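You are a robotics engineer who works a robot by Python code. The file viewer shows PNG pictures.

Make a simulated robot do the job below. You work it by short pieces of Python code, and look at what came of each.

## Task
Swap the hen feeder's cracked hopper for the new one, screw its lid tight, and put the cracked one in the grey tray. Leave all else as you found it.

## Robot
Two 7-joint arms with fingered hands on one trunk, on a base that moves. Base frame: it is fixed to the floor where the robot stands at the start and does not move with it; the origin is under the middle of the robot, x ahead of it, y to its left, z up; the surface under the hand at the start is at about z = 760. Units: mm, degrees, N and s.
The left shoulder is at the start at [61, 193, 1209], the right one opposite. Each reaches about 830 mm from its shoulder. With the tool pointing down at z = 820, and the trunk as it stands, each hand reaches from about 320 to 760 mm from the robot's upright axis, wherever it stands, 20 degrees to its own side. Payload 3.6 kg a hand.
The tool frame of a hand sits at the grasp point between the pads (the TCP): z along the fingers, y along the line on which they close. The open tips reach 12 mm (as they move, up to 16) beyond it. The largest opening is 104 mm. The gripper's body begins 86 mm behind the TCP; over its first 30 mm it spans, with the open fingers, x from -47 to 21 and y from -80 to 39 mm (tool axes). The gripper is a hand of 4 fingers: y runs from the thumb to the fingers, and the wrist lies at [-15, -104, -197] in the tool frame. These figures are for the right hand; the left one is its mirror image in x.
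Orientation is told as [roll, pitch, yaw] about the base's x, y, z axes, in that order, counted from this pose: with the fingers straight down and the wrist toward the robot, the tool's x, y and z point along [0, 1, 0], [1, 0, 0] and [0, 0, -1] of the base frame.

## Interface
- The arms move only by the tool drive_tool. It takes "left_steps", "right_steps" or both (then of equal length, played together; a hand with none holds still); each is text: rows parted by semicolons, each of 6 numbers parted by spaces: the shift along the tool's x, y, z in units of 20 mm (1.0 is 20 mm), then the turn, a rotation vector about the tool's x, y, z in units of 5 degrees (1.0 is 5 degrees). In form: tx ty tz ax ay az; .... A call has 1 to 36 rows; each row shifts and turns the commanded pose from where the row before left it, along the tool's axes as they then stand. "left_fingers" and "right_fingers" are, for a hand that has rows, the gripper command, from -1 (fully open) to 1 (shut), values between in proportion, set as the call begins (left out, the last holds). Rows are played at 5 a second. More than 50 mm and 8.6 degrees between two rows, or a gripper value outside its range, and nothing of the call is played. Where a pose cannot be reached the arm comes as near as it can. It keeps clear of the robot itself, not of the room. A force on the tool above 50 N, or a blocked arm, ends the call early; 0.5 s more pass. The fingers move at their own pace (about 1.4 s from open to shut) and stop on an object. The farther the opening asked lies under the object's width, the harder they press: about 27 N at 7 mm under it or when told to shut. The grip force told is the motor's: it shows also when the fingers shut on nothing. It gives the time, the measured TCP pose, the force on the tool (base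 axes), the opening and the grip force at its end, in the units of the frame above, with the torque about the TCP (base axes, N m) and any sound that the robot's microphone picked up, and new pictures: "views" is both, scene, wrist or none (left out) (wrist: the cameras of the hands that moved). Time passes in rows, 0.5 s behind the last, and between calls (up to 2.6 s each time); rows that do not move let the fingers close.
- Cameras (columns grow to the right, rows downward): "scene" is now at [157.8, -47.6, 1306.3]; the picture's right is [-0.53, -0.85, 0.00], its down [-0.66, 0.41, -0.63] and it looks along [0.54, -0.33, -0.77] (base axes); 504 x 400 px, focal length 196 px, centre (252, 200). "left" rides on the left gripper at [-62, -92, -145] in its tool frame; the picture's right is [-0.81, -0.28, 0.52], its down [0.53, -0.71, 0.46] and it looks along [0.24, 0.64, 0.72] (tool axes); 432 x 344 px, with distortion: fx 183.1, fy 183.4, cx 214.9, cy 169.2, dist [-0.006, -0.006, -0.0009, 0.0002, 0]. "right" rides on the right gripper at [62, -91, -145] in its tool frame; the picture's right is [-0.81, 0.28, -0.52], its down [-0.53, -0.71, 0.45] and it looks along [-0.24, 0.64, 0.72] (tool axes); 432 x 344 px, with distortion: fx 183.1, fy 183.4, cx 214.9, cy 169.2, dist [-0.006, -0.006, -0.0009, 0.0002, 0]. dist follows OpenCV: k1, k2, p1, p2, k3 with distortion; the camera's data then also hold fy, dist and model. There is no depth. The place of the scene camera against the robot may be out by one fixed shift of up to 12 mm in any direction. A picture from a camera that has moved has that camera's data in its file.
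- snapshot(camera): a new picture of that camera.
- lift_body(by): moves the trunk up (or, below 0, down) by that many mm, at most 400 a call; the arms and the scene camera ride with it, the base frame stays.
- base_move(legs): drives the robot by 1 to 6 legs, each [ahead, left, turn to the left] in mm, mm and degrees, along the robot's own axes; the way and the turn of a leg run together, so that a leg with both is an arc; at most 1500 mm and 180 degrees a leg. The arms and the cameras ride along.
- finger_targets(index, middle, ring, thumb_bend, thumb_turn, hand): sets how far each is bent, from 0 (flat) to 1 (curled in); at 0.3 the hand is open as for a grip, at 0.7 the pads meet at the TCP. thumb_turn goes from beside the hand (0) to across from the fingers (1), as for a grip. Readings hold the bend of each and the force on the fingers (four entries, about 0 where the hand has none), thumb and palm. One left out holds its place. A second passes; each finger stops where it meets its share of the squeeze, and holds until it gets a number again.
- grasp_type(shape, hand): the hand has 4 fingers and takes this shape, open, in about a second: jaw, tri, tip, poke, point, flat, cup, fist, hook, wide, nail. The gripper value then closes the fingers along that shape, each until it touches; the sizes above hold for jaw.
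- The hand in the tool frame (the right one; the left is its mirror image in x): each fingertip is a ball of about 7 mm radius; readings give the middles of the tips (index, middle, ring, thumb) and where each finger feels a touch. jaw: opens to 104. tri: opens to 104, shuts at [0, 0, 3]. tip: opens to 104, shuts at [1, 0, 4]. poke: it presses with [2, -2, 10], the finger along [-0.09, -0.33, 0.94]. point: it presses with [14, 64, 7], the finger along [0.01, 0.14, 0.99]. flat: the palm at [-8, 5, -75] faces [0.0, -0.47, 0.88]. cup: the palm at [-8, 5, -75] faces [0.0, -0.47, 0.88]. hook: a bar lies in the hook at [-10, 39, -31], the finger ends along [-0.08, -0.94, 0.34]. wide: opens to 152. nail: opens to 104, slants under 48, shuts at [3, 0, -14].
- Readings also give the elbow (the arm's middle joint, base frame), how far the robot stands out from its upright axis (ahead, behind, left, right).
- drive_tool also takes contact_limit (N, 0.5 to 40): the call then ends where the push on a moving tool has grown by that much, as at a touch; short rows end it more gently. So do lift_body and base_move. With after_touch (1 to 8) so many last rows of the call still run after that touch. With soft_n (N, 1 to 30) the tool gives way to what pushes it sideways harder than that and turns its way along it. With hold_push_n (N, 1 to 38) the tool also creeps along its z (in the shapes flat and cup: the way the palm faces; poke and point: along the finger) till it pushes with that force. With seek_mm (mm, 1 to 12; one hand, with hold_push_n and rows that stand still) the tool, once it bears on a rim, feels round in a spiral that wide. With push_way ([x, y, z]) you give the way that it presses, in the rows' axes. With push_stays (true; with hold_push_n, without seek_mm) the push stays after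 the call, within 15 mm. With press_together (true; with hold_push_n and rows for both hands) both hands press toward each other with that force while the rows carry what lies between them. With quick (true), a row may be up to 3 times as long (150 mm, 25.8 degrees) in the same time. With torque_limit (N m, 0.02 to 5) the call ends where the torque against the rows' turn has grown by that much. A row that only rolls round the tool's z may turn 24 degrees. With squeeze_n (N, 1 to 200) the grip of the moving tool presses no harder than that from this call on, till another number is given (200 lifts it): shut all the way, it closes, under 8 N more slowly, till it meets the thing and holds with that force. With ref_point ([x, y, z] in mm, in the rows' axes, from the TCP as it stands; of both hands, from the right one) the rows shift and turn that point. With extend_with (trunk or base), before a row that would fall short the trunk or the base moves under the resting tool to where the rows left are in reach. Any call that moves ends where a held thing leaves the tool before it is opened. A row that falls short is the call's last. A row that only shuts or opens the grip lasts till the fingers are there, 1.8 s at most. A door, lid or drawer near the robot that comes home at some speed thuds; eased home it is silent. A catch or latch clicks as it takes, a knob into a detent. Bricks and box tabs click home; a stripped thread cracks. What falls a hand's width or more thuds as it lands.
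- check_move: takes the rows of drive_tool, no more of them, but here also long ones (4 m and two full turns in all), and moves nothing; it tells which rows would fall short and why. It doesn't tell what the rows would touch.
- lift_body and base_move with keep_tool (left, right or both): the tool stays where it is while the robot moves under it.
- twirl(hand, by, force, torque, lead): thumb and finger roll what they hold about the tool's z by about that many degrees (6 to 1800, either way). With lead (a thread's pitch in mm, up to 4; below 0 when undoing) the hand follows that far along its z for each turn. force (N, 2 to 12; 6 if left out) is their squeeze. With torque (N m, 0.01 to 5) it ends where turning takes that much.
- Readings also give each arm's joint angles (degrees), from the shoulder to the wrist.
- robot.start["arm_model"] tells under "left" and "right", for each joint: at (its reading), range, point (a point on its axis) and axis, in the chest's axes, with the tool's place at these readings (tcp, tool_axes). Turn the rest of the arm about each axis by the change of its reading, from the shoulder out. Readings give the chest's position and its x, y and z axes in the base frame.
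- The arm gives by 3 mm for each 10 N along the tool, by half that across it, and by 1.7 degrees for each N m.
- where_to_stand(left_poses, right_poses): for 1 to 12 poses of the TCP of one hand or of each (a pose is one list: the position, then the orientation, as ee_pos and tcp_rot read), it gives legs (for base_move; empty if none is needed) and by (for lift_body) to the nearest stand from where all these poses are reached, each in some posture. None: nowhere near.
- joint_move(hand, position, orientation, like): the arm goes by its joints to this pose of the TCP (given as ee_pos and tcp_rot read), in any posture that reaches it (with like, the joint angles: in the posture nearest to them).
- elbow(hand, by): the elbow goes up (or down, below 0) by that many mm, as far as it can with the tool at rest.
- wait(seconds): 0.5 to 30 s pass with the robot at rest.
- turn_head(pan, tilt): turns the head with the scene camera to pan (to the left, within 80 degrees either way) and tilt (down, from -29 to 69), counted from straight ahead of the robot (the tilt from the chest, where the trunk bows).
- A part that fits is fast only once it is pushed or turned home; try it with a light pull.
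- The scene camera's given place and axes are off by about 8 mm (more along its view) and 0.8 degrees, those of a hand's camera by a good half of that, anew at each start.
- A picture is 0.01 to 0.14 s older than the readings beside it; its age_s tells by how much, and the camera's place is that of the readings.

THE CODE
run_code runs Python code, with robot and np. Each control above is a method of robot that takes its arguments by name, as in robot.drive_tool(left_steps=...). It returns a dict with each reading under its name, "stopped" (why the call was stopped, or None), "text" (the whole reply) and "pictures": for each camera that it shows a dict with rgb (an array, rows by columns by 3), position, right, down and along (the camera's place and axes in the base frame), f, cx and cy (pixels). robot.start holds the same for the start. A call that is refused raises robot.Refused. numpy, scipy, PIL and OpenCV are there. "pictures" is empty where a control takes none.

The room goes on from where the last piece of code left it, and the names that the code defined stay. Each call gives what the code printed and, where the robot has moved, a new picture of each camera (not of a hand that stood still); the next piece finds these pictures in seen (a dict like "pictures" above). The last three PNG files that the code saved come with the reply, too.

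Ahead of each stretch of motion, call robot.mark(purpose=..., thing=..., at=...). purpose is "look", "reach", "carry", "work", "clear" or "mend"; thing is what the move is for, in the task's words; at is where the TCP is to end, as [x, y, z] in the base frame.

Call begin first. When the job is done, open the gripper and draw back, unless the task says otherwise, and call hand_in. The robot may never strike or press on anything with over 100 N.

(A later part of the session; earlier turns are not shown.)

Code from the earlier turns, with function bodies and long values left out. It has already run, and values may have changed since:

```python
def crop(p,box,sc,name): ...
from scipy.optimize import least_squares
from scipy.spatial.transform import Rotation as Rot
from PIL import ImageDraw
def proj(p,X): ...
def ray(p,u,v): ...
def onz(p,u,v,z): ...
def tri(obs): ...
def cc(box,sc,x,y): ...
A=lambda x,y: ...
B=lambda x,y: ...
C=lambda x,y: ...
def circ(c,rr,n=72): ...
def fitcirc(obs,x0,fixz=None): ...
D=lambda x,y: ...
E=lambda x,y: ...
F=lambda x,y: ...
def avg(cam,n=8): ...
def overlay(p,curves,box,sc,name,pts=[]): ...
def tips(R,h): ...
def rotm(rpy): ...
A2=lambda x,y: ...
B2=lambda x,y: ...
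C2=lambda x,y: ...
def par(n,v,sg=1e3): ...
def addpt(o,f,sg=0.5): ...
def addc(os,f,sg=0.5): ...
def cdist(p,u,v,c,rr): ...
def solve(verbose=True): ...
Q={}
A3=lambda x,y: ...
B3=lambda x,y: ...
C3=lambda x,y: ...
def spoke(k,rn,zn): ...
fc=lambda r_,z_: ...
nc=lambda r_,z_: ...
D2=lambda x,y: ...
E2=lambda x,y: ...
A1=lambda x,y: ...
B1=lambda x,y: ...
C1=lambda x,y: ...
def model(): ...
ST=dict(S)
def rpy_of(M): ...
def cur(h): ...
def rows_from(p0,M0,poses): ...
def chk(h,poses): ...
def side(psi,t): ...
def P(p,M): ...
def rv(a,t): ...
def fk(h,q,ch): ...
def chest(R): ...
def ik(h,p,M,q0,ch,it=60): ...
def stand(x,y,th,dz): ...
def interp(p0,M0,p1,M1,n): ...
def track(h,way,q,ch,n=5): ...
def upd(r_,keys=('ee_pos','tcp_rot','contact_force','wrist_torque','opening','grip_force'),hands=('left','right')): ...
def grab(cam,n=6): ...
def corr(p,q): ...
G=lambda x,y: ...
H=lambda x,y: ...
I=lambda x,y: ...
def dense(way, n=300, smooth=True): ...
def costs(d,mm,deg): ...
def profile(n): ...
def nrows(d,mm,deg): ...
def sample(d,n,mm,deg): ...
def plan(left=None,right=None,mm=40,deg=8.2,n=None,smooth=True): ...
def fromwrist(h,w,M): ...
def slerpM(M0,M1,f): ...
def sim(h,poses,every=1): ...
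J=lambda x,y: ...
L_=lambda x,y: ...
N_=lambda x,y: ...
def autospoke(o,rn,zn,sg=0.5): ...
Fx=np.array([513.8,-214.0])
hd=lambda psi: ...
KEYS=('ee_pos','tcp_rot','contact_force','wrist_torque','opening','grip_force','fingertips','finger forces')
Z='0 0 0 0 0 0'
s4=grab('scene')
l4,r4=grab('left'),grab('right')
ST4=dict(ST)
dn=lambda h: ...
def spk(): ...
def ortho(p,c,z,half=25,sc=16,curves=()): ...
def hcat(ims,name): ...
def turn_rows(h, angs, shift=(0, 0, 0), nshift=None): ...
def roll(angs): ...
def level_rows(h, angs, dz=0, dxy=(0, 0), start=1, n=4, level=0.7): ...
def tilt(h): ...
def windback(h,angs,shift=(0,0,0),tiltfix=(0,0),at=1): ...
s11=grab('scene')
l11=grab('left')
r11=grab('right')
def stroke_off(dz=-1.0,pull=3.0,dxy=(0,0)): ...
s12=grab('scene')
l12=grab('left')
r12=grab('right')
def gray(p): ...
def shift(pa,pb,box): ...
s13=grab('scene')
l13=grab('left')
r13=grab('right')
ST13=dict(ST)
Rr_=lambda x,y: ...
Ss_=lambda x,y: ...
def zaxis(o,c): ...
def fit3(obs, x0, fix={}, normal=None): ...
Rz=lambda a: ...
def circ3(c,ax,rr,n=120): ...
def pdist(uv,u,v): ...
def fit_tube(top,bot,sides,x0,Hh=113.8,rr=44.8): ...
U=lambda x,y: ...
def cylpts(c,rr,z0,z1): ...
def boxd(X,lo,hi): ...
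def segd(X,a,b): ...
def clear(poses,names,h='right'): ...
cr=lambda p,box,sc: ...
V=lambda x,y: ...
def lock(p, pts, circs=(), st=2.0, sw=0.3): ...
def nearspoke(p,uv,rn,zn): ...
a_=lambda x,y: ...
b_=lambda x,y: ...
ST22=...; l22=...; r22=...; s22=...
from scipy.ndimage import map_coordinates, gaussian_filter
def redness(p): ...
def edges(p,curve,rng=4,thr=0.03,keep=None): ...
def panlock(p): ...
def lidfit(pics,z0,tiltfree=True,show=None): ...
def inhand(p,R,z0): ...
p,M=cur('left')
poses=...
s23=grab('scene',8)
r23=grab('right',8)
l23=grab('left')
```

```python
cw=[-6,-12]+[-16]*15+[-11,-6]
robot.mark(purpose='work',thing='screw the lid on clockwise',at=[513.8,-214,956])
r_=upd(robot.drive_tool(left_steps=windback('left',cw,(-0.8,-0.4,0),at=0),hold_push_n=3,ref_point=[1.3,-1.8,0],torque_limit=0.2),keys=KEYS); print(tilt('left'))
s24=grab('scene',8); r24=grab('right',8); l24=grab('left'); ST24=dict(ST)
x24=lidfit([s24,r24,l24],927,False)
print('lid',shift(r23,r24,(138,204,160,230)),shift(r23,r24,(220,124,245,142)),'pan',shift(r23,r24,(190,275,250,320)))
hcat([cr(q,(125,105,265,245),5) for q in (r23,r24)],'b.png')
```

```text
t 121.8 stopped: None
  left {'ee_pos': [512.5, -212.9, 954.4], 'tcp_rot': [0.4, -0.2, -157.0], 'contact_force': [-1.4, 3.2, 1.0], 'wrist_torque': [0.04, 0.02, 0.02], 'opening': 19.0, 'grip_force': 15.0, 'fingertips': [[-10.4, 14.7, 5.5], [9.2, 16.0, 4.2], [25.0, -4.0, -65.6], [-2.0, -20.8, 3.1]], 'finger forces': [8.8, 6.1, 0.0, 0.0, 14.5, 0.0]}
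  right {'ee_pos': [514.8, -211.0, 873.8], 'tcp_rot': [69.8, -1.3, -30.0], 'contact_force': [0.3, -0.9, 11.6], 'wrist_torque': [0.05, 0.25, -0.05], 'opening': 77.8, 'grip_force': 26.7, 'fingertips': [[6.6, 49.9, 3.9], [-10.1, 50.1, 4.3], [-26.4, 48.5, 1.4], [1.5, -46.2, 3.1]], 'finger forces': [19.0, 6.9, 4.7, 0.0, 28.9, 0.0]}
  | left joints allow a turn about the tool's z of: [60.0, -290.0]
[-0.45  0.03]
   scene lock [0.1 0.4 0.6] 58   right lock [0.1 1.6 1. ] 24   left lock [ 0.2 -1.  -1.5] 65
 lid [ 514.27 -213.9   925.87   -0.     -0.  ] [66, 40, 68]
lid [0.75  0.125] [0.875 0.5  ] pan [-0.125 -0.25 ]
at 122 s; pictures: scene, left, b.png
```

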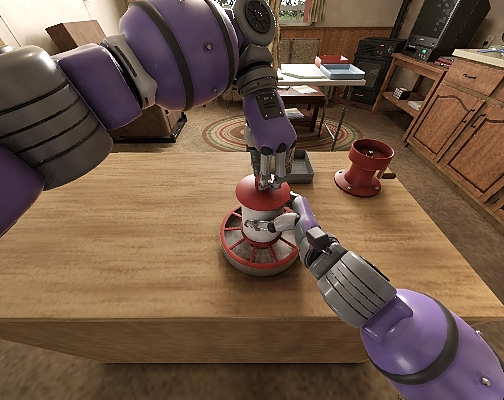

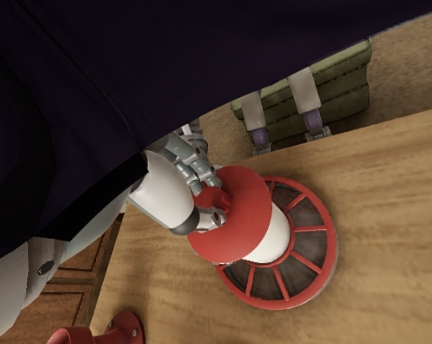

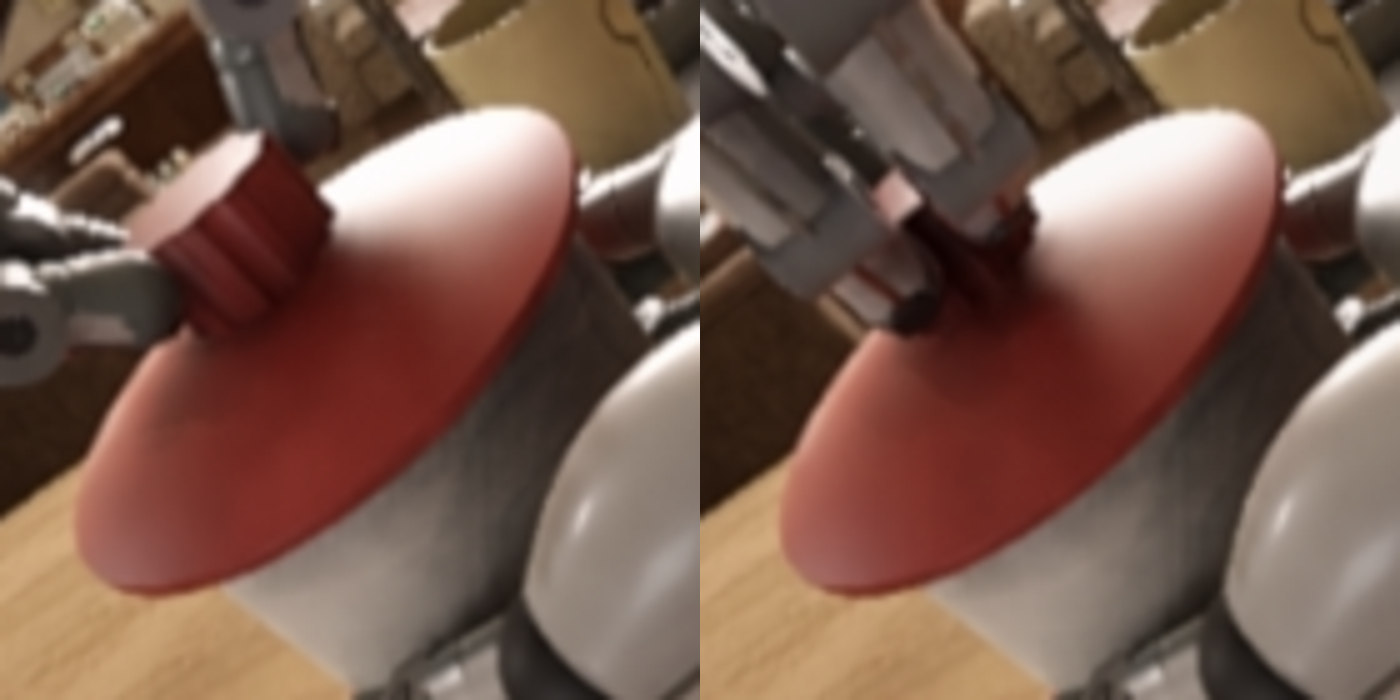

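```python
ccw=[0,7,18]+[23]*10+[14,6]
def stroke_on(shift_=(0,0,0.7),tiltfix=(0,0),sq=15,tl=0.2,rows=cw):
    r_=upd(robot.drive_tool(left_steps=windback('left',ccw,shift_,tiltfix),left_fingers=0.0),keys=KEYS[:4],hands=('left',))
    r_=upd(robot.drive_tool(left_steps=Z,left_fingers=1,squeeze_n=sq),keys=KEYS,hands=('left',))
    if r_['stopped'] is None and np.linalg.norm(r_['left_contact_force'])<8:
        r_=upd(robot.drive_tool(left_steps=roll(rows),hold_push_n=2.5,torque_limit=tl),keys=KEYS); print(tilt('left'))
        return r_['stopped'] is None
    return False
def rise():
    q=grab('right',6); print('lid',shift(r23,q,(138,204,160,230)),shift(r23,q,(220,124,245,142)),'pan',shift(r23,q,(190,275,250,320))); return q
cw=[-6,-12]+[-16]*15+[-11,-6]; print(sum(cw),sum(ccw))
ok=stroke_on((1.0,-0.2,0.7)); r25=rise()
if ok and np.linalg.norm(ST['left_contact_force'][:2])<6: ok=stroke_on(); r26=rise()
s26=grab('scene'); overlay(corr(s26,Q),spk()+model()[:2],(200,130,330,290),6,'a.png')
```

```text
-275 275
t 126.8 stopped: None
  left {'ee_pos': [513.9, -214.1, 955.8], 'tcp_rot': [-0.2, 0.0, 118.2], 'contact_force': [-1.1, 0.5, -0.4], 'wrist_torque': [0.02, -0.02, -0.01]}
  | left joints allow a turn about the tool's z of: [330.0, -10.0]
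t 128.7 stopped: None
  left {'ee_pos': [513.9, -213.8, 956.0], 'tcp_rot': [0.0, -0.1, 117.9], 'contact_force': [1.2, 1.3, 0.3], 'wrist_torque': [0.0, 0.04, -0.02], 'opening': 23.0, 'grip_force': 14.1, 'fingertips': [[-8.8, 17.4, 4.0], [9.8, 17.9, 4.1], [25.6, -7.2, -61.1], [0.3, -20.9, 3.3]], 'finger forces': [6.8, 6.6, 0.0, 0.0, 11.9, 0.1]}
  | left joints allow a turn about the tool's z of: [330.0, -10.0]
t 132.9 stopped: None
  left {'ee_pos': [512.0, -214.2, 953.7], 'tcp_rot': [0.5, -0.4, -157.1], 'contact_force': [-0.9, 1.6, 2.3], 'wrist_torque': [0.02, 0.07, 0.03], 'opening': 23.1, 'grip_force': 15.1, 'fingertips': [[-9.3, 17.6, 4.3], [9.7, 17.0, 2.8], [25.1, -5.2, -65.5], [-0.4, -21.4, 2.2]], 'finger forces': [7.8, 7.1, 0.0, 0.0, 14.9, 0.1]}
  right {'ee_pos': [514.8, -210.8, 873.6], 'tcp_rot': [69.5, -1.4, -30.0], 'contact_force': [0.6, 0.4, 11.0], 'wrist_torque': [0.0, 0.18, 0.05], 'opening': 77.6, 'grip_force': 27.2, 'fingertips': [[7.1, 49.1, 3.2], [-9.7, 49.6, 4.3], [-27.7, 49.0, 0.9], [1.5, -46.2, 3.1]], 'finger forces': [19.2, 7.3, 4.1, 0.0, 29.3, 0.0]}
  | left joints allow a turn about the tool's z of: [60.0, -290.0]
[-0.62  0.17]
lid [1.625 0.5  ] [2.125 0.875] pan [-0.25  0.  ]
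t 137.4 stopped: None
  left {'ee_pos': [513.0, -213.5, 953.6], 'tcp_rot': [-0.1, -0.1, 118.2], 'contact_force': [-0.8, 0.6, -0.3], 'wrist_torque': [0.0, -0.03, 0.01]}
  | left joints allow a turn about the tool's z of: [330.0, -10.0]
t 139.1 stopped: None
  left {'ee_pos': [513.4, -213.6, 953.1], 'tcp_rot': [0.1, -0.1, 118.0], 'contact_force': [-0.1, 0.3, -0.1], 'wrist_torque': [0.0, 0.03, -0.03], 'opening': 26.0, 'grip_force': 10.8, 'fingertips': [[-8.6, 18.3, 3.8], [8.7, 17.8, 3.8], [24.9, -7.3, -56.8], [0.1, -21.1, 3.2]], 'finger forces': [2.7, 4.6, 0.0, 0.0, 6.6, 0.0]}
  | left joints allow a turn about the tool's z of: [330.0, -10.0]
t 143.5 stopped: None
  left {'ee_pos': [514.4, -212.5, 950.5], 'tcp_rot': [0.6, 0.0, -156.9], 'contact_force': [0.6, 0.5, 4.0], 'wrist_torque': [-0.05, 0.04, 0.02], 'opening': 24.4, 'grip_force': 15.3, 'fingertips': [[-9.1, 17.1, 4.6], [8.0, 18.2, 4.4], [25.4, -4.9, -66.1], [-0.2, -19.3, 1.9]], 'finger forces': [5.6, 8.6, 0.0, 0.0, 12.9, 0.0]}
  right {'ee_pos': [514.6, -210.8, 873.3], 'tcp_rot': [69.5, -1.3, -30.0], 'contact_force': [1.2, 0.1, 9.9], 'wrist_torque': [0.04, 0.14, -0.04], 'opening': 76.7, 'grip_force': 26.7, 'fingertips': [[7.1, 49.1, 3.2], [-9.7, 49.6, 4.3], [-25.9, 48.1, 1.0], [1.5, -46.2, 3.1]], 'finger forces': [18.0, 7.3, 4.2, 0.0, 28.4, 0.1]}
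  | left joints allow a turn about the tool's z of: [60.0, -290.0]
[-0.55 -0.24]
lid [2.375 0.875] [2.25 1.25] pan [-0.25  -0.125]
at 143 s; pictures: scene, left, a.png
```

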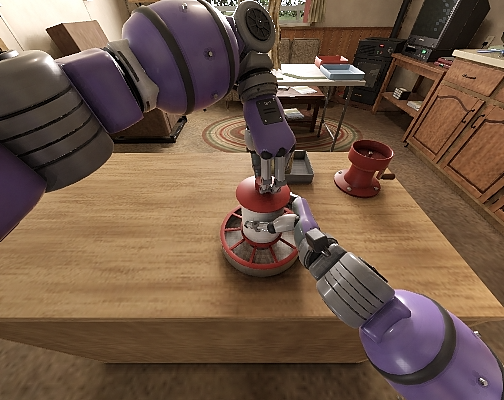

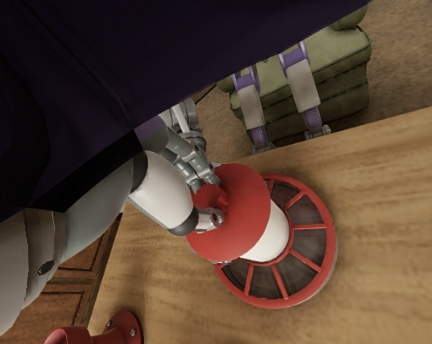

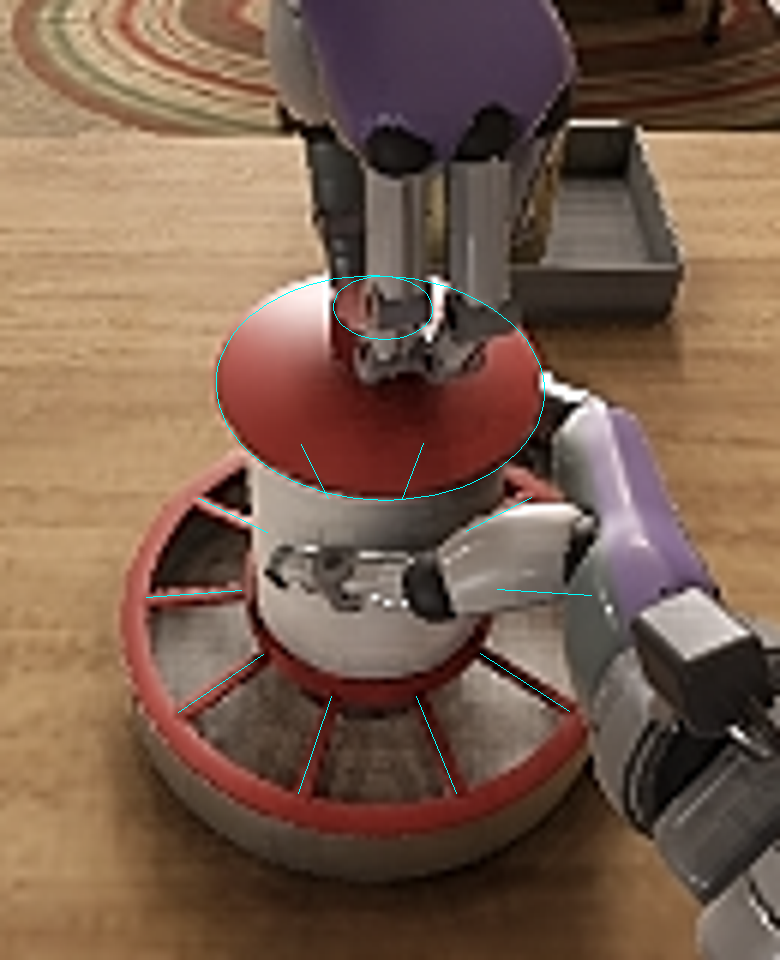

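```python
ok=stroke_on((0,0,2.0),(0.2,0)); r27=rise()
if ok and np.linalg.norm(ST['left_contact_force'][:2])<6: ok=stroke_on((0,0,1.3)); r28=rise()
s28=grab('scene'); l28=grab('left'); overlay(corr(s28,Q),spk()+model()[:2],(200,130,330,290),6,'a.png')
lidfit([s28,grab('right'),l28],923,False); lidfit([s4,r4,l4],923,False)
```

```text
t 148.0 stopped: None
  left {'ee_pos': [513.0, -214.2, 951.2], 'tcp_rot': [-0.3, -0.3, 118.5], 'contact_force': [-0.3, 0.2, 0.5], 'wrist_torque': [-0.01, 0.0, 0.04]}
  | left joints allow a turn about the tool's z of: [330.0, -10.0]
t 150.1 stopped: None
  left {'ee_pos': [512.3, -212.8, 952.3], 'tcp_rot': [-0.3, -0.3, 118.2], 'contact_force': [-0.6, 2.3, 0.8], 'wrist_torque': [-0.04, 0.0, 0.0], 'opening': 24.5, 'grip_force': 11.9, 'fingertips': [[-9.2, 16.8, 3.3], [9.4, 17.7, 3.5], [25.9, -7.4, -60.8], [0.3, -21.6, 2.3]], 'finger forces': [5.0, 5.7, 0.0, 0.0, 9.8, 0.1]}
  | left joints allow a turn about the tool's z of: [330.0, -10.0]
t 154.3 stopped: None
  left {'ee_pos': [513.7, -214.1, 950.3], 'tcp_rot': [0.4, 0.2, -156.9], 'contact_force': [-3.0, 1.3, 3.2], 'wrist_torque': [0.0, 0.0, 0.07], 'opening': 22.6, 'grip_force': 15.0, 'fingertips': [[-10.7, 14.9, 4.4], [10.4, 18.4, 3.7], [25.0, -4.7, -64.8], [-0.6, -19.1, 2.7]], 'finger forces': [7.5, 8.1, 0.1, 0.1, 13.8, 0.0]}
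  right {'ee_pos': [514.6, -210.6, 874.3], 'tcp_rot': [69.6, -1.3, -29.9], 'contact_force': [0.2, -0.6, 10.4], 'wrist_torque': [0.06, 0.11, 0.0], 'opening': 76.6, 'grip_force': 27.2, 'fingertips': [[7.4, 48.9, 2.7], [-9.7, 49.6, 4.3], [-25.8, 49.3, 0.5], [0.4, -47.0, 3.1]], 'finger forces': [18.9, 7.3, 3.9, 0.1, 28.5, 0.0]}
  | left joints allow a turn about the tool's z of: [60.0, -290.0]
[-0.29 -0.34]
lid [2.875 0.875] [2.25  1.375] pan [-0.625 -0.125]
t 159.4 stopped: None
  left {'ee_pos': [514.3, -214.5, 950.4], 'tcp_rot': [0.0, -0.4, 118.2], 'contact_force': [0.4, -0.1, 0.0], 'wrist_torque': [-0.01, 0.0, -0.02]}
  | left joints allow a turn about the tool's z of: [330.0, -10.0]
t 161.3 stopped: None
  left {'ee_pos': [513.8, -214.0, 950.2], 'tcp_rot': [-0.1, -0.4, 118.1], 'contact_force': [-1.1, 1.9, 0.4], 'wrist_torque': [0.0, 0.04, -0.01], 'opening': 22.0, 'grip_force': 14.8, 'fingertips': [[-9.8, 16.8, 3.4], [8.1, 19.2, 4.5], [24.9, -7.1, -59.2], [0.0, -19.8, 2.6]], 'finger forces': [6.1, 7.8, 0.0, 0.1, 12.6, 0.0]}
  | left joints allow a turn about the tool's z of: [330.0, -10.0]
t 165.5 stopped: None
  left {'ee_pos': [513.0, -213.5, 948.9], 'tcp_rot': [0.5, -0.2, -156.8], 'contact_force': [-3.3, 1.1, 2.3], 'wrist_torque': [0.01, 0.08, 0.03], 'opening': 22.2, 'grip_force': 14.3, 'fingertips': [[-9.9, 16.5, 3.7], [8.6, 18.0, 4.6], [25.8, -4.2, -64.8], [-0.9, -19.7, 1.8]], 'finger forces': [7.1, 8.8, 0.1, 0.1, 13.2, 0.0]}
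  right {'ee_pos': [515.0, -210.3, 874.2], 'tcp_rot': [69.8, -1.5, -29.8], 'contact_force': [0.8, -0.4, 10.4], 'wrist_torque': [0.0, 0.05, -0.04], 'opening': 76.6, 'grip_force': 27.2, 'fingertips': [[7.0, 49.0, 4.4], [-9.9, 49.2, 4.2], [-27.2, 49.3, 1.5], [0.2, -46.9, 3.9]], 'finger forces': [18.8, 7.2, 4.2, 0.0, 29.0, 0.0]}
  | left joints allow a turn about the tool's z of: [60.0, -290.0]
[-0.54 -0.01]
lid [3.75 1.25] [2.75 2.  ] pan [-0.75  0.  ]
   scene lock [ 1.4 -0.  -0.7] 58   right lock [ 1.3  0.7 -0.5] 25   left lock [ 1.4 -1.1 -1.9] 64
 lid [ 514.45 -214.29  922.17   -0.     -0.  ] [66, 33, 67]
   scene lock [ 0.8 -0.2 -0.7] 58   right lock [0.  1.6 0.1] 23   left lock [ 1.7 -0.4 -1.2] 64
 lid [ 514.15 -214.77  921.47   -0.     -0.  ] [66, 34, 66]
at 166 s; pictures: scene, a.png
```

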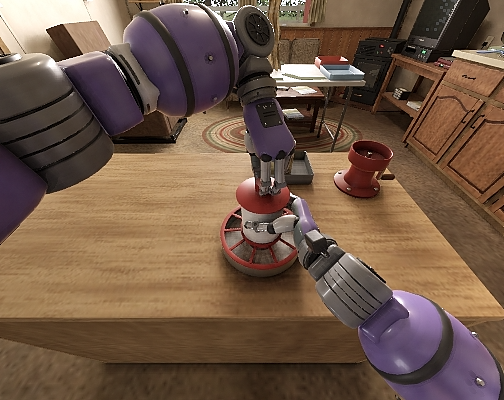

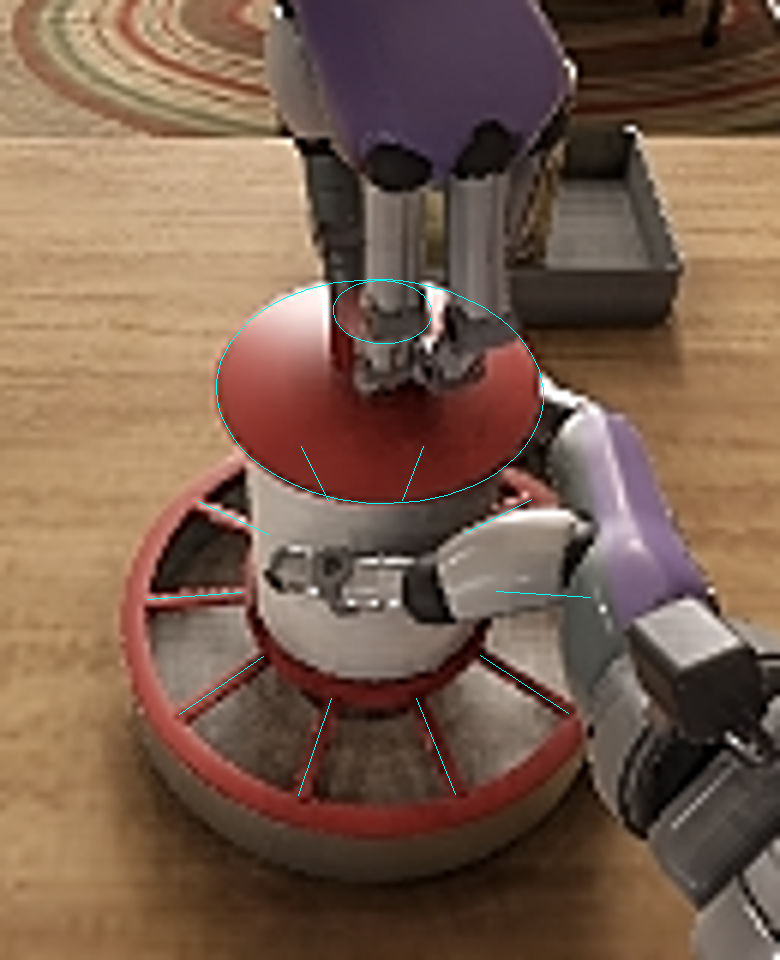

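```python
rows=[-6,-12]+[-16]*8+[-12]*4+[-9]*9; print(sum(rows))
robot.mark(purpose='work',thing='screw the lid tight',at=[513.6,-214,950])
ok=stroke_on((-0.4,0,1.5),(0.15,0),sq=27,tl=0.2,rows=rows); r29=rise()
s29=grab('scene'); l29=grab('left'); overlay(corr(s29,Q),spk()+model()[:2],(200,130,330,290),6,'a.png')
```

```text
-275
t 170.1 stopped: None
  left {'ee_pos': [512.5, -213.8, 948.9], 'tcp_rot': [-0.2, -0.4, 118.2], 'contact_force': [0.4, 0.5, 0.2], 'wrist_torque': [0.02, 0.0, 0.03]}
  | left joints allow a turn about the tool's z of: [330.0, -10.0]
t 172.2 stopped: None
  left {'ee_pos': [513.1, -213.3, 948.7], 'tcp_rot': [-0.1, -0.4, 117.9], 'contact_force': [1.1, 0.4, -0.4], 'wrist_torque': [0.04, -0.02, -0.01], 'opening': 19.6, 'grip_force': 19.1, 'fingertips': [[-9.5, 16.7, 4.1], [9.0, 17.2, 2.7], [25.0, -7.5, -61.0], [0.6, -20.0, 3.0]], 'finger forces': [14.5, 11.5, 0.1, 0.0, 23.5, 0.0]}
  | left joints allow a turn about the tool's z of: [330.0, -10.0]
t 174.8 stopped: stopped in row 11 (left hand): the torque grew by the amount asked; the commanded pose is now the measured one
  left {'ee_pos': [514.3, -212.1, 948.0], 'tcp_rot': [0.5, -0.3, -12.0], 'contact_force': [0.9, 1.0, 0.7], 'wrist_torque': [0.03, -0.03, 0.17], 'opening': 17.5, 'grip_force': 26.6, 'fingertips': [[-10.3, 17.2, 5.8], [9.1, 16.1, 3.5], [24.4, -4.3, -66.1], [-4.6, -19.1, 3.2]], 'finger forces': [14.5, 16.4, 0.0, 0.1, 28.1, 0.0]}
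  right {'ee_pos': [515.1, -210.5, 874.0], 'tcp_rot': [69.7, -1.6, -30.0], 'contact_force': [-0.9, -1.4, 10.6], 'wrist_torque': [0.0, 0.06, -0.1], 'opening': 77.5, 'grip_force': 26.9, 'fingertips': [[7.0, 49.0, 4.4], [-9.9, 49.2, 5.4], [-27.1, 48.3, 1.0], [0.2, -46.9, 3.9]], 'finger forces': [18.7, 7.1, 4.8, 0.1, 30.3, 0.1]}
  | left joints allow a turn about the tool's z of: [200.0, -140.0]
  | stopped in row 11 (left hand): the torque grew by the amount asked; the commanded pose is now the measured one
[ 0.43 -0.4 ]
lid [3.875 1.625] [2.75 2.  ] pan [-0.875  0.25 ]
at 175 s; pictures: scene, left, a.png
```

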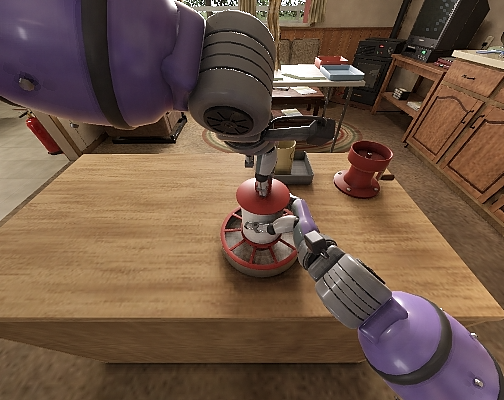

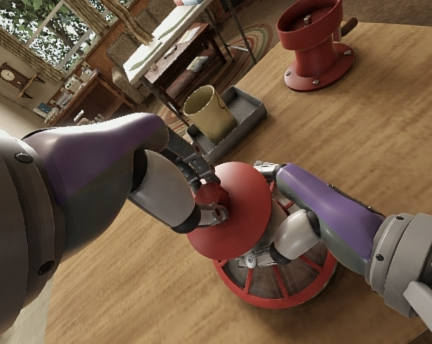

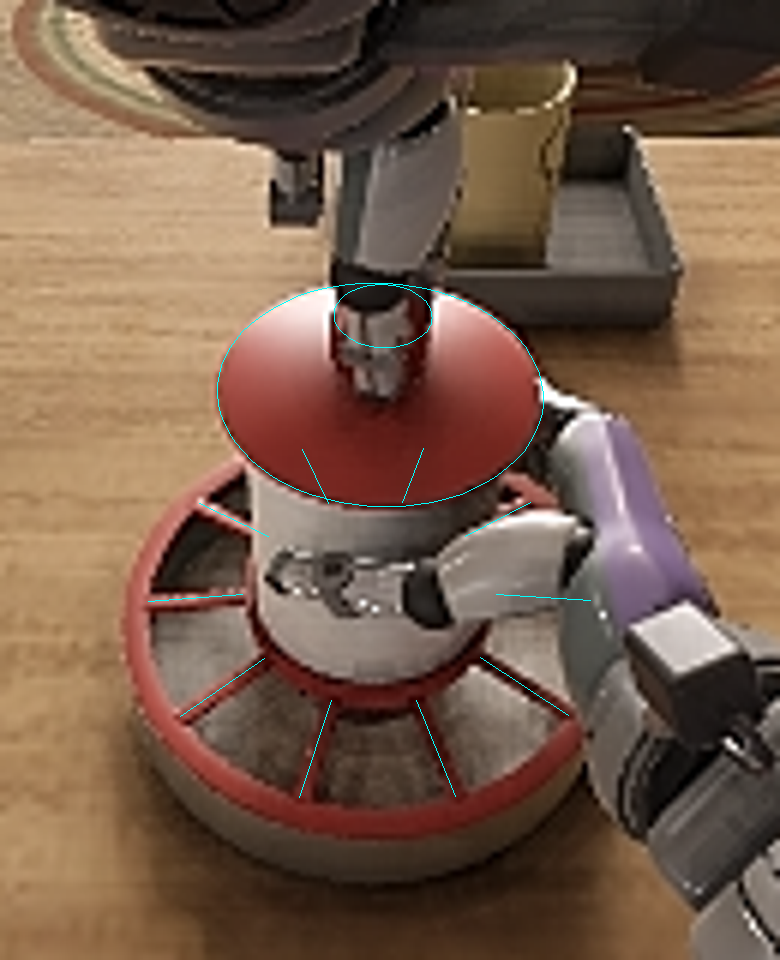

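```python
r_=upd(robot.drive_tool(left_steps=roll([-3]+[-4]*11),torque_limit=0.2),keys=KEYS); print(tilt('left'))
s30=grab('scene'); l30=grab('left'); r30=rise()
hcat([ortho(p,Fx,952,30,9,(17.5,)) for p in (l29,l30)],'a.png')
overlay(corr(s30,Q),spk()+model()[:2],(200,130,330,290),6,'b.png')
hcat([cr(q,(140,120,220,200),8) for q in (r29,r30)],'c.png')
```

```text
t 176.5 stopped: stopped in row 7 (left hand): the held thing left the tool; the commanded pose is now the measured one
  left {'ee_pos': [512.8, -219.0, 948.2], 'tcp_rot': [-0.1, 0.4, -33.5], 'contact_force': [-0.8, -9.6, -3.9], 'wrist_torque': [0.05, 0.18, 0.0], 'opening': 1.5, 'grip_force': 26.7, 'fingertips': [[-7.2, -5.5, -1.1], [10.8, -1.5, -3.0], [24.4, -4.3, -66.1], [0.5, 19.3, -10.7]], 'finger forces': [0.0, 4.6, 0.0, 0.0, 0.1, 0.0]}
  right {'ee_pos': [513.5, -207.1, 859.6], 'tcp_rot': [69.1, -1.6, -29.3], 'contact_force': [1.6, 11.2, 2.0], 'wrist_torque': [-0.29, -0.05, -0.1], 'opening': 73.9, 'grip_force': 27.4, 'fingertips': [[7.4, 44.9, 4.1], [-10.0, 46.4, 3.9], [-26.6, 45.1, -0.9], [0.2, -46.9, 3.9]], 'finger forces': [12.5, 4.4, 0.4, 0.0, 25.2, 0.0]}
  | left joints allow a turn about the tool's z of: [180.0, -160.0]
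  | stopped in row 7 (left hand): the held thing left the tool; the commanded pose is now the measured one
[0.14 0.39]
lid [10.     3.625] [ 3.25  -7.125] pan [ -1.25 -10.  ]
at 178 s; pictures: scene, right, left, a.png, b.png, c.png
```

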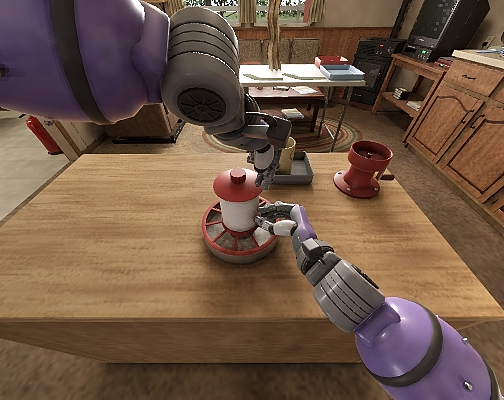

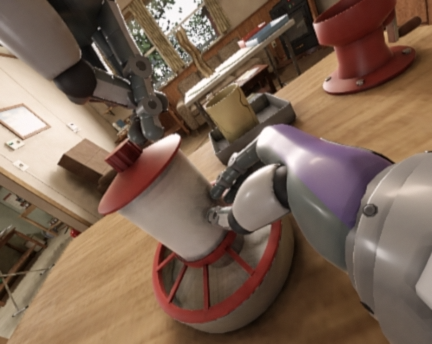

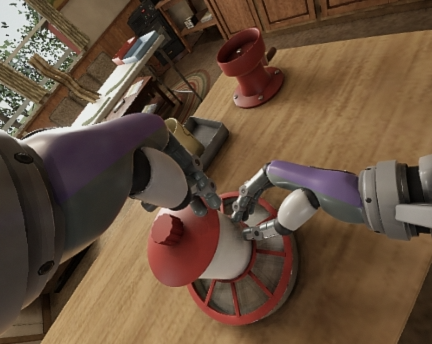

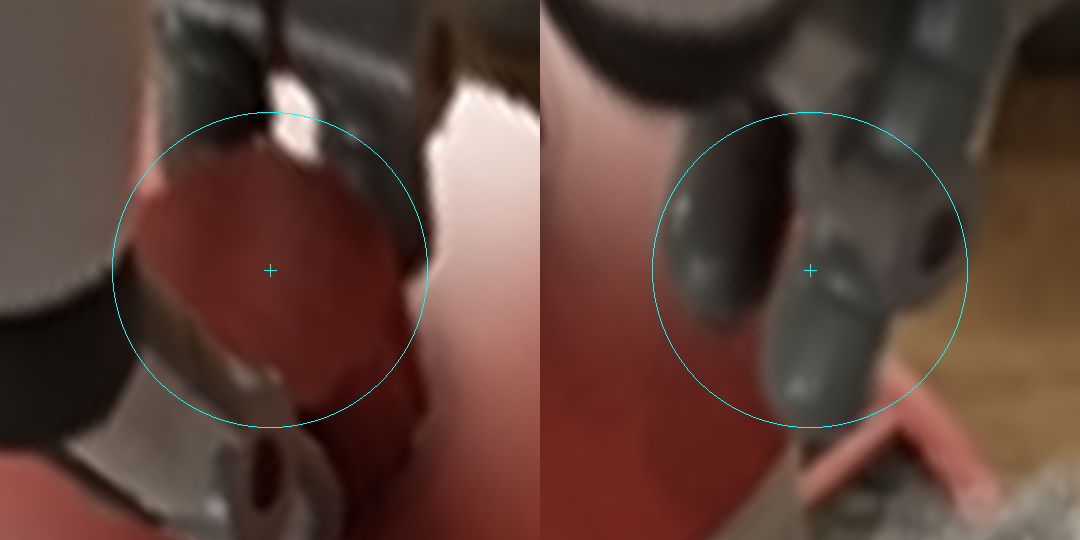

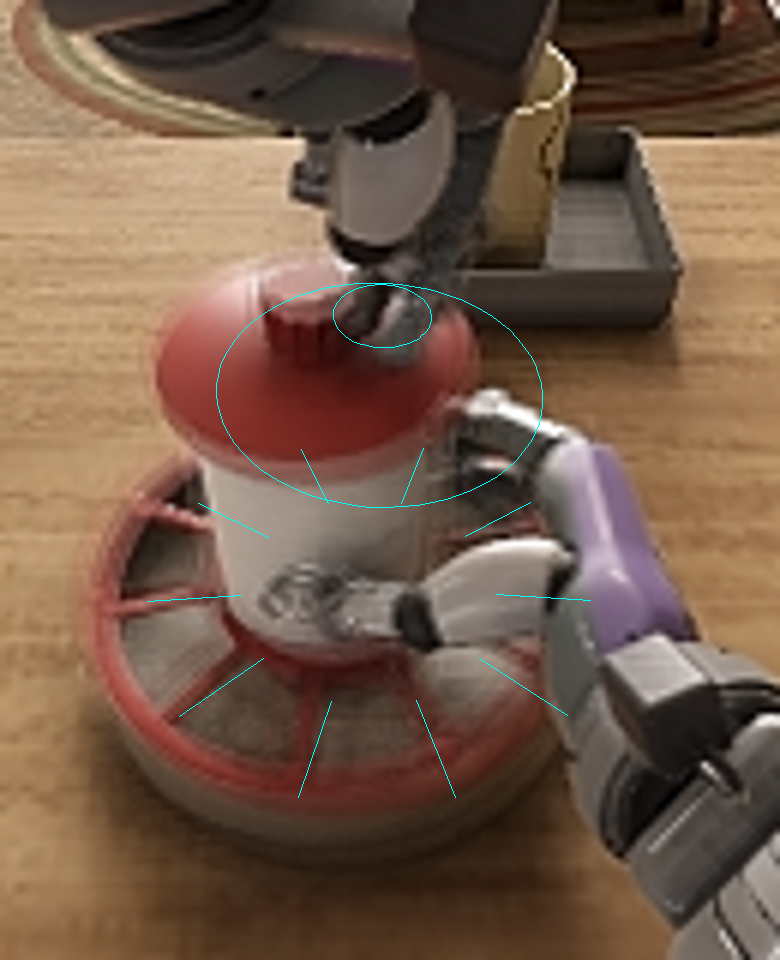

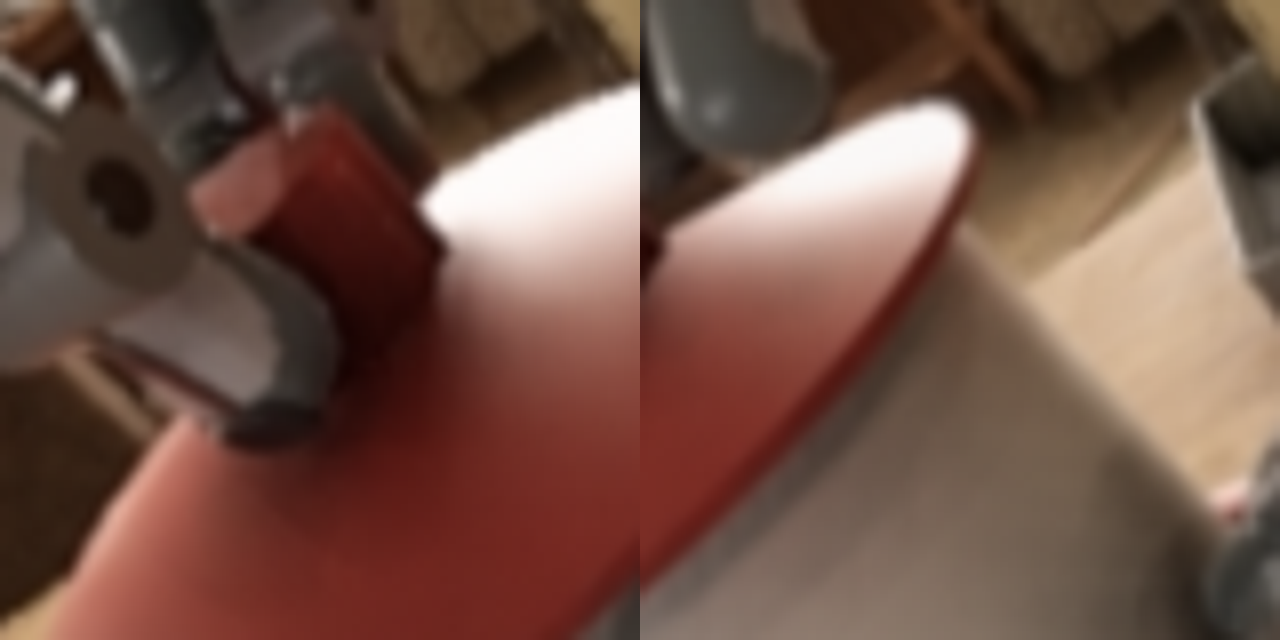

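```python
s31=grab('scene',4); l31=grab('left',4); r31=grab('right',4)
overlay(corr(s31,Q),spk()+model()[:4],(180,120,340,290),7,'a.png')
crop(r31,(80,90,330,344),5,'b.png'); crop(l31,(130,140,350,344),5,'c.png')
print({k:np.round(l31[k],3) for k in ('position',)},np.round(r31['position'],1),np.round(r29['position'],1))
```

```text
{'position': array([ 402.2, -220.1, 1093.8])} [ 374.9 -263.   961.5] [ 374.8 -263.2  978.7]
at 178 s; pictures: a.png, b.png, c.png
```

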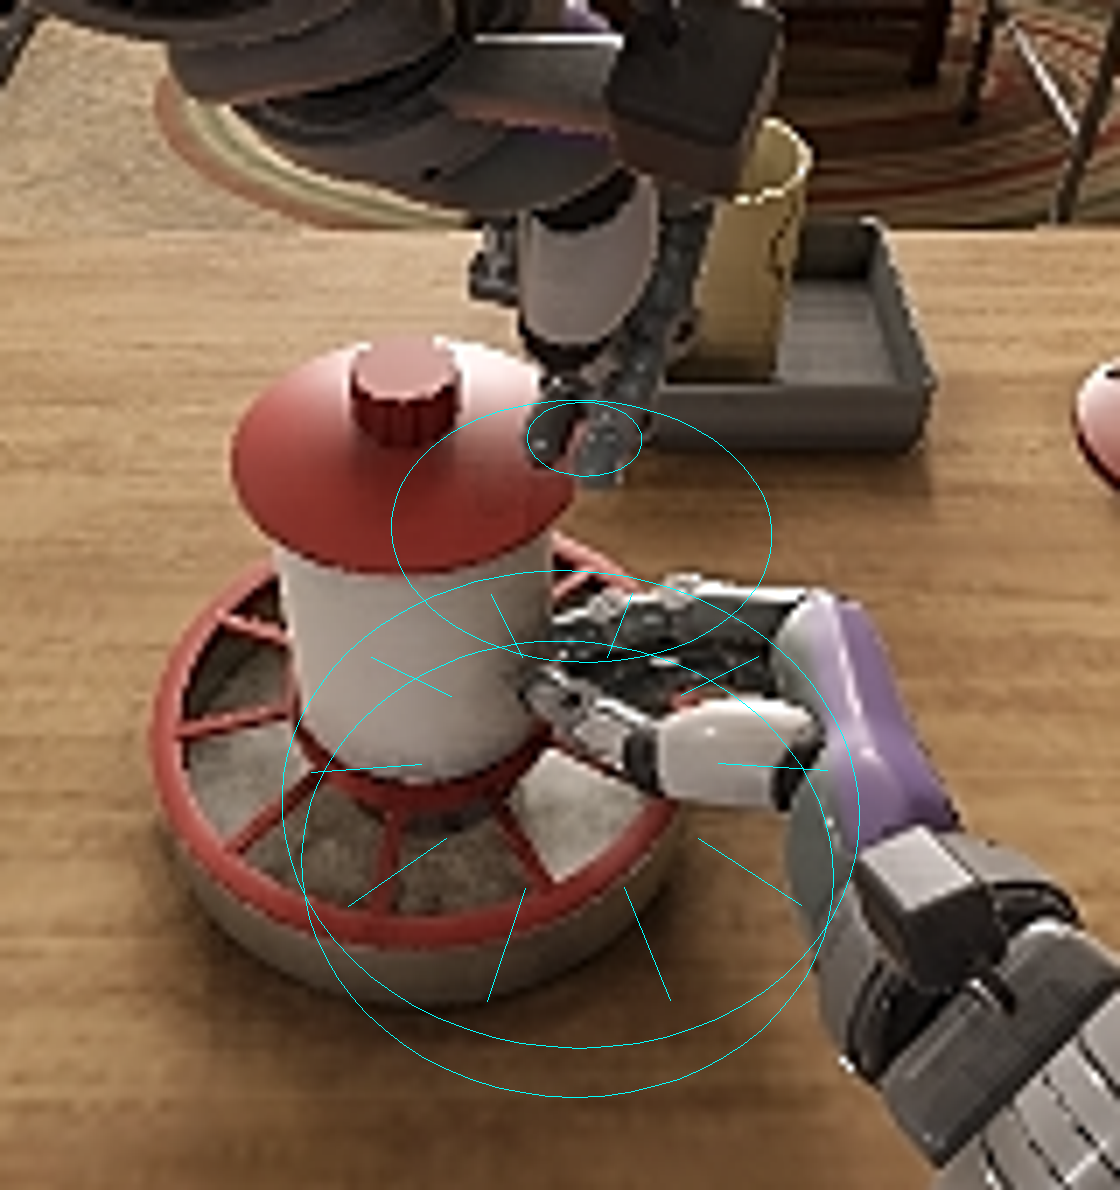

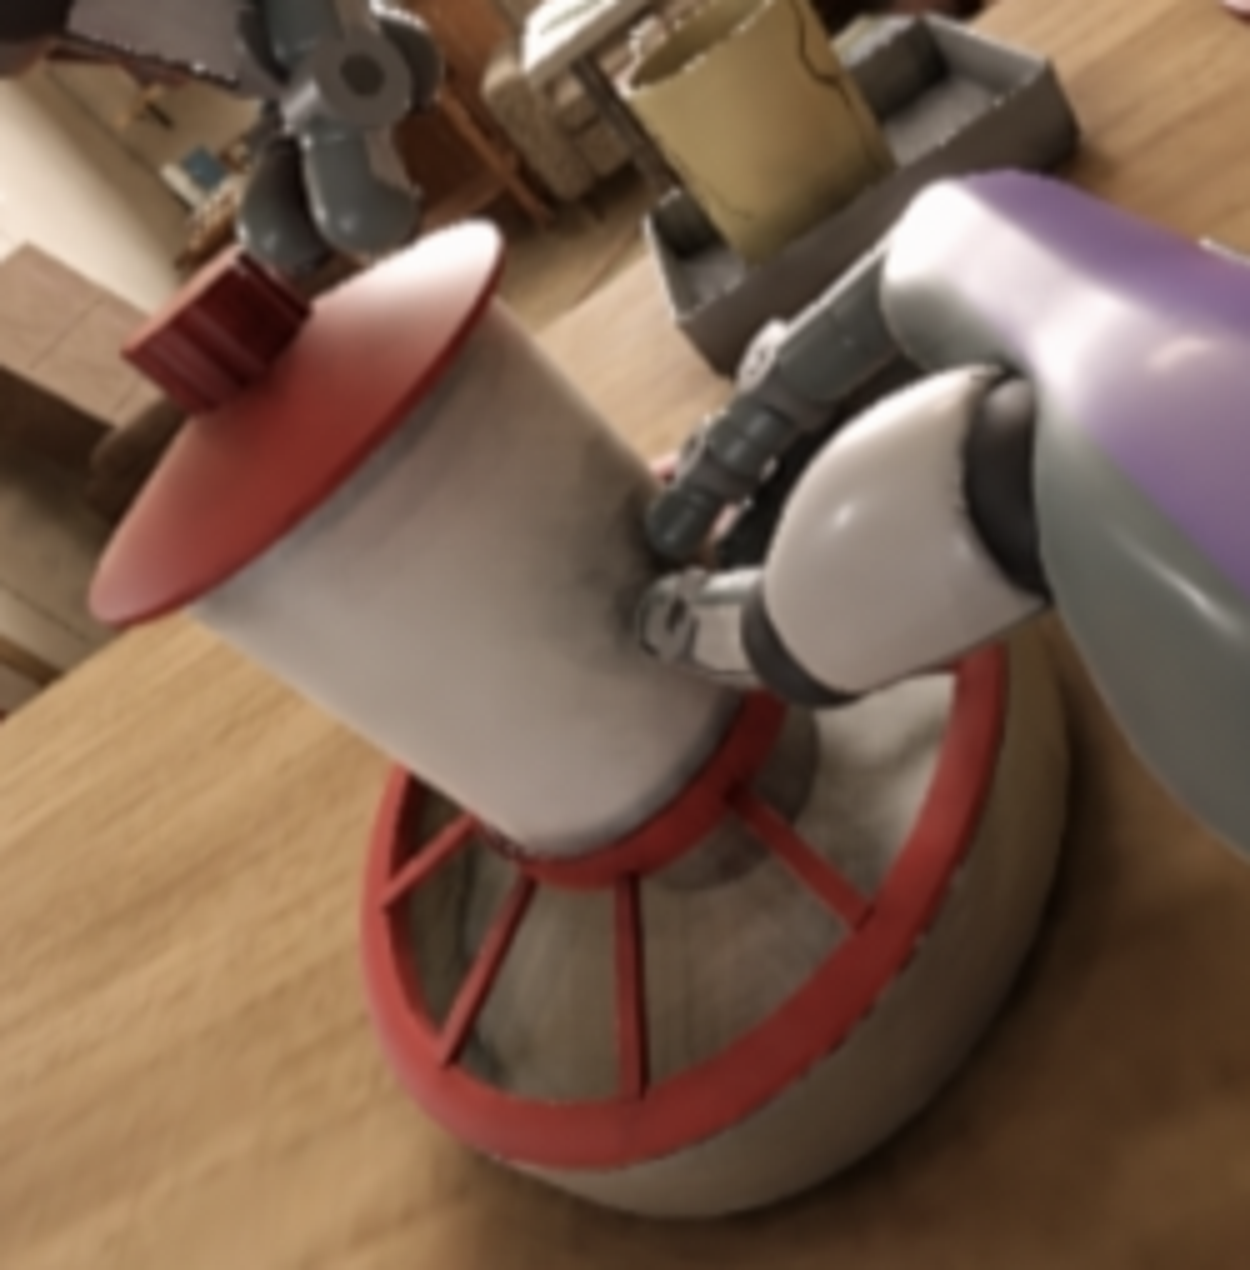

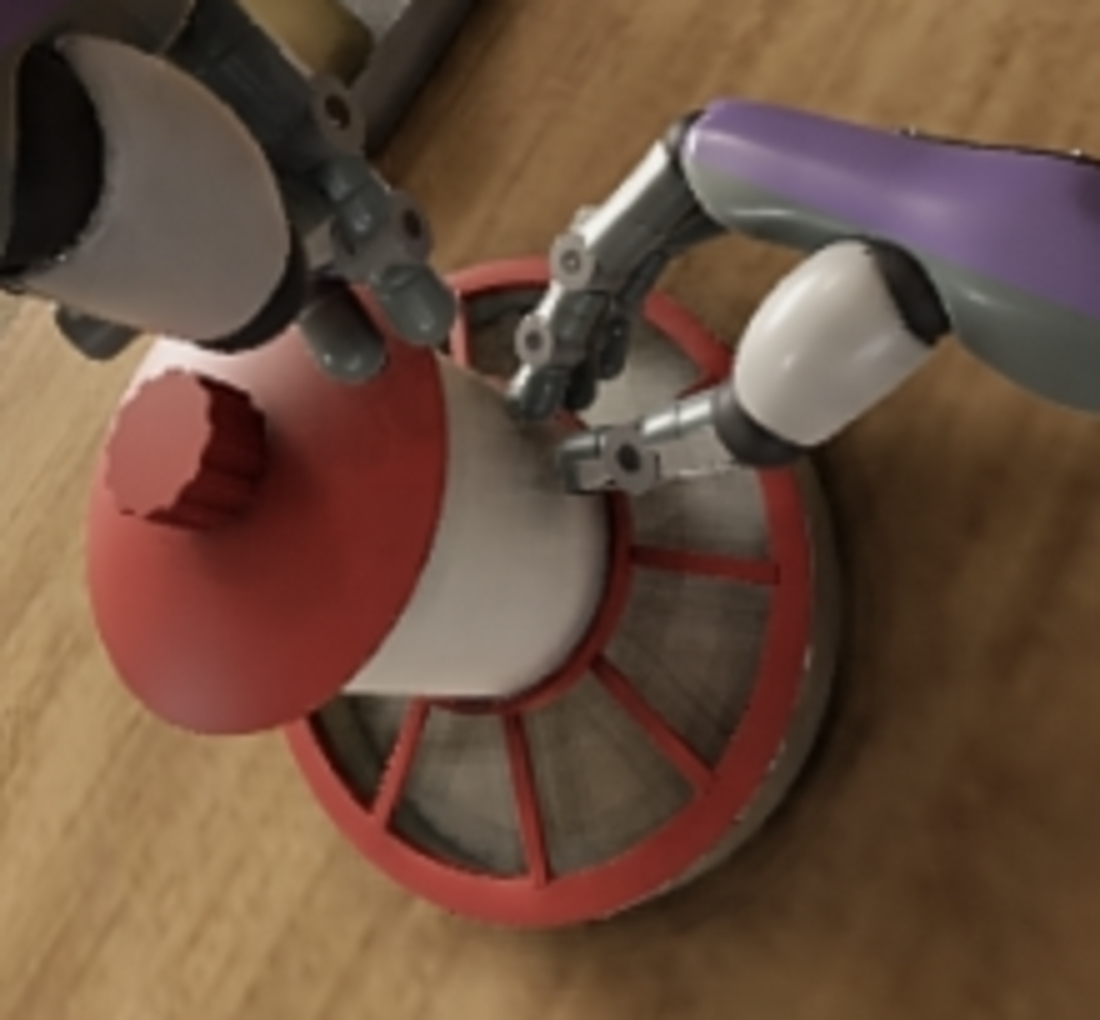

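```python
A4=lambda x,y:(s31,180+x/7,120+y/7); B4=lambda x,y:(r31,80+x/5,90+y/5); C4=lambda x,y:(l31,130+x/5,140+y/5)
def feederfit(spokes,knob,lid,rim,x0):
    cs={}
    def C(p):
        if id(p) not in cs: cs[id(p)]=corr(p,Q)
        return cs[id(p)]
    def T(x): 
        R_=Rot.from_rotvec(np.radians([x[4],x[5],0])).as_matrix()@Rz(x[3]); o=np.array([*Fx,Q['zt']])
        return lambda X:(np.array(X)-o)@R_.T+[x[0],x[1],Q['zt']+x[2]]
    def res(x):
        t=T(x); out=[]
        for p,u,v in spokes:
            uv=proj(C(p),t([spoke(k,'rs','zs')(Q) for k in range(10)])); d=uv-[u,v]; out+=list(d[np.argmin((d**2).sum(1))])
        for p,u,v in knob: out+=list(proj(C(p),t([*Fx,Q['zk']]))[0]-[u,v])
        for p,u,v in lid: out.append(pdist(proj(C(p),t(circ([*Fx,Q['zlid']],Q['rlid'],120))),u,v))
        for p,u,v in rim: out.append(pdist(proj(C(p),t(circ([*Fx,Q['zrim']],Q['rrim'],120))),u,v))
        return out
    o=least_squares(res,np.array(x0,float),loss='soft_l1'); print('x,y,dz,turn,tilt',o.x.round(1),'rms',np.sqrt(np.mean(o.fun**2)).round(2),'moved',(o.x[:2]-Fx).round(1),np.linalg.norm(o.x[:2]-Fx).round(1)); return o.x,T(o.x)
sp=[A4(*a) for a in [(222,617),(178,731),(230,850),(382,908),(547,880)]]+[B4(*a) for a in [(385,902),(447,1058),(635,1095),(863,918)]]+[C4(*a) for a in [(772,575),(705,785),(540,880),(377,820),(722,375)]]
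lid=[A4(*a) for a in [(231,462),(270,385),(300,550),(410,575),(520,550),(577,490)]]+[B4(*a) for a in [(89,600),(120,627),(300,520),(440,360),(503,245),(480,219)]]+[C4(*a) for a in [(85,560),(130,680),(230,736),(340,692),(420,560),(447,440)]]
rim=[A4(*a) for a in [(149,740),(200,615),(210,875),(410,952),(600,895)]]+[B4(*a) for a in [(362,920),(420,1090),(580,1168),(800,1075),(960,860),(1005,680)]]+[C4(*a) for a in [(300,760),(420,895),(540,928),(740,820),(808,600),(520,258),(690,320)]]
xF,TF=feederfit(sp,[A4(405,372),C4(157,444)],lid,rim,[552,-163,0,5,0,0])
overlay(corr(s31,Q),[TF(c_) for c_ in spk()+model()[:4]],(180,120,340,290),6,'a.png')
# the spokes in the pictures taken while it slid
q=[cr(p,(190,160,320,290),5) for p in (s29,s30,s31)]; hcat(q,'b.png')
```

```text
x,y,dz,turn,tilt [ 5.459e+02 -1.632e+02  1.000e-01  9.800e+00  2.000e-01 -5.000e-01] rms 0.78 moved [32.1 50.8] 60.1
at 178 s; pictures: a.png, b.png
```

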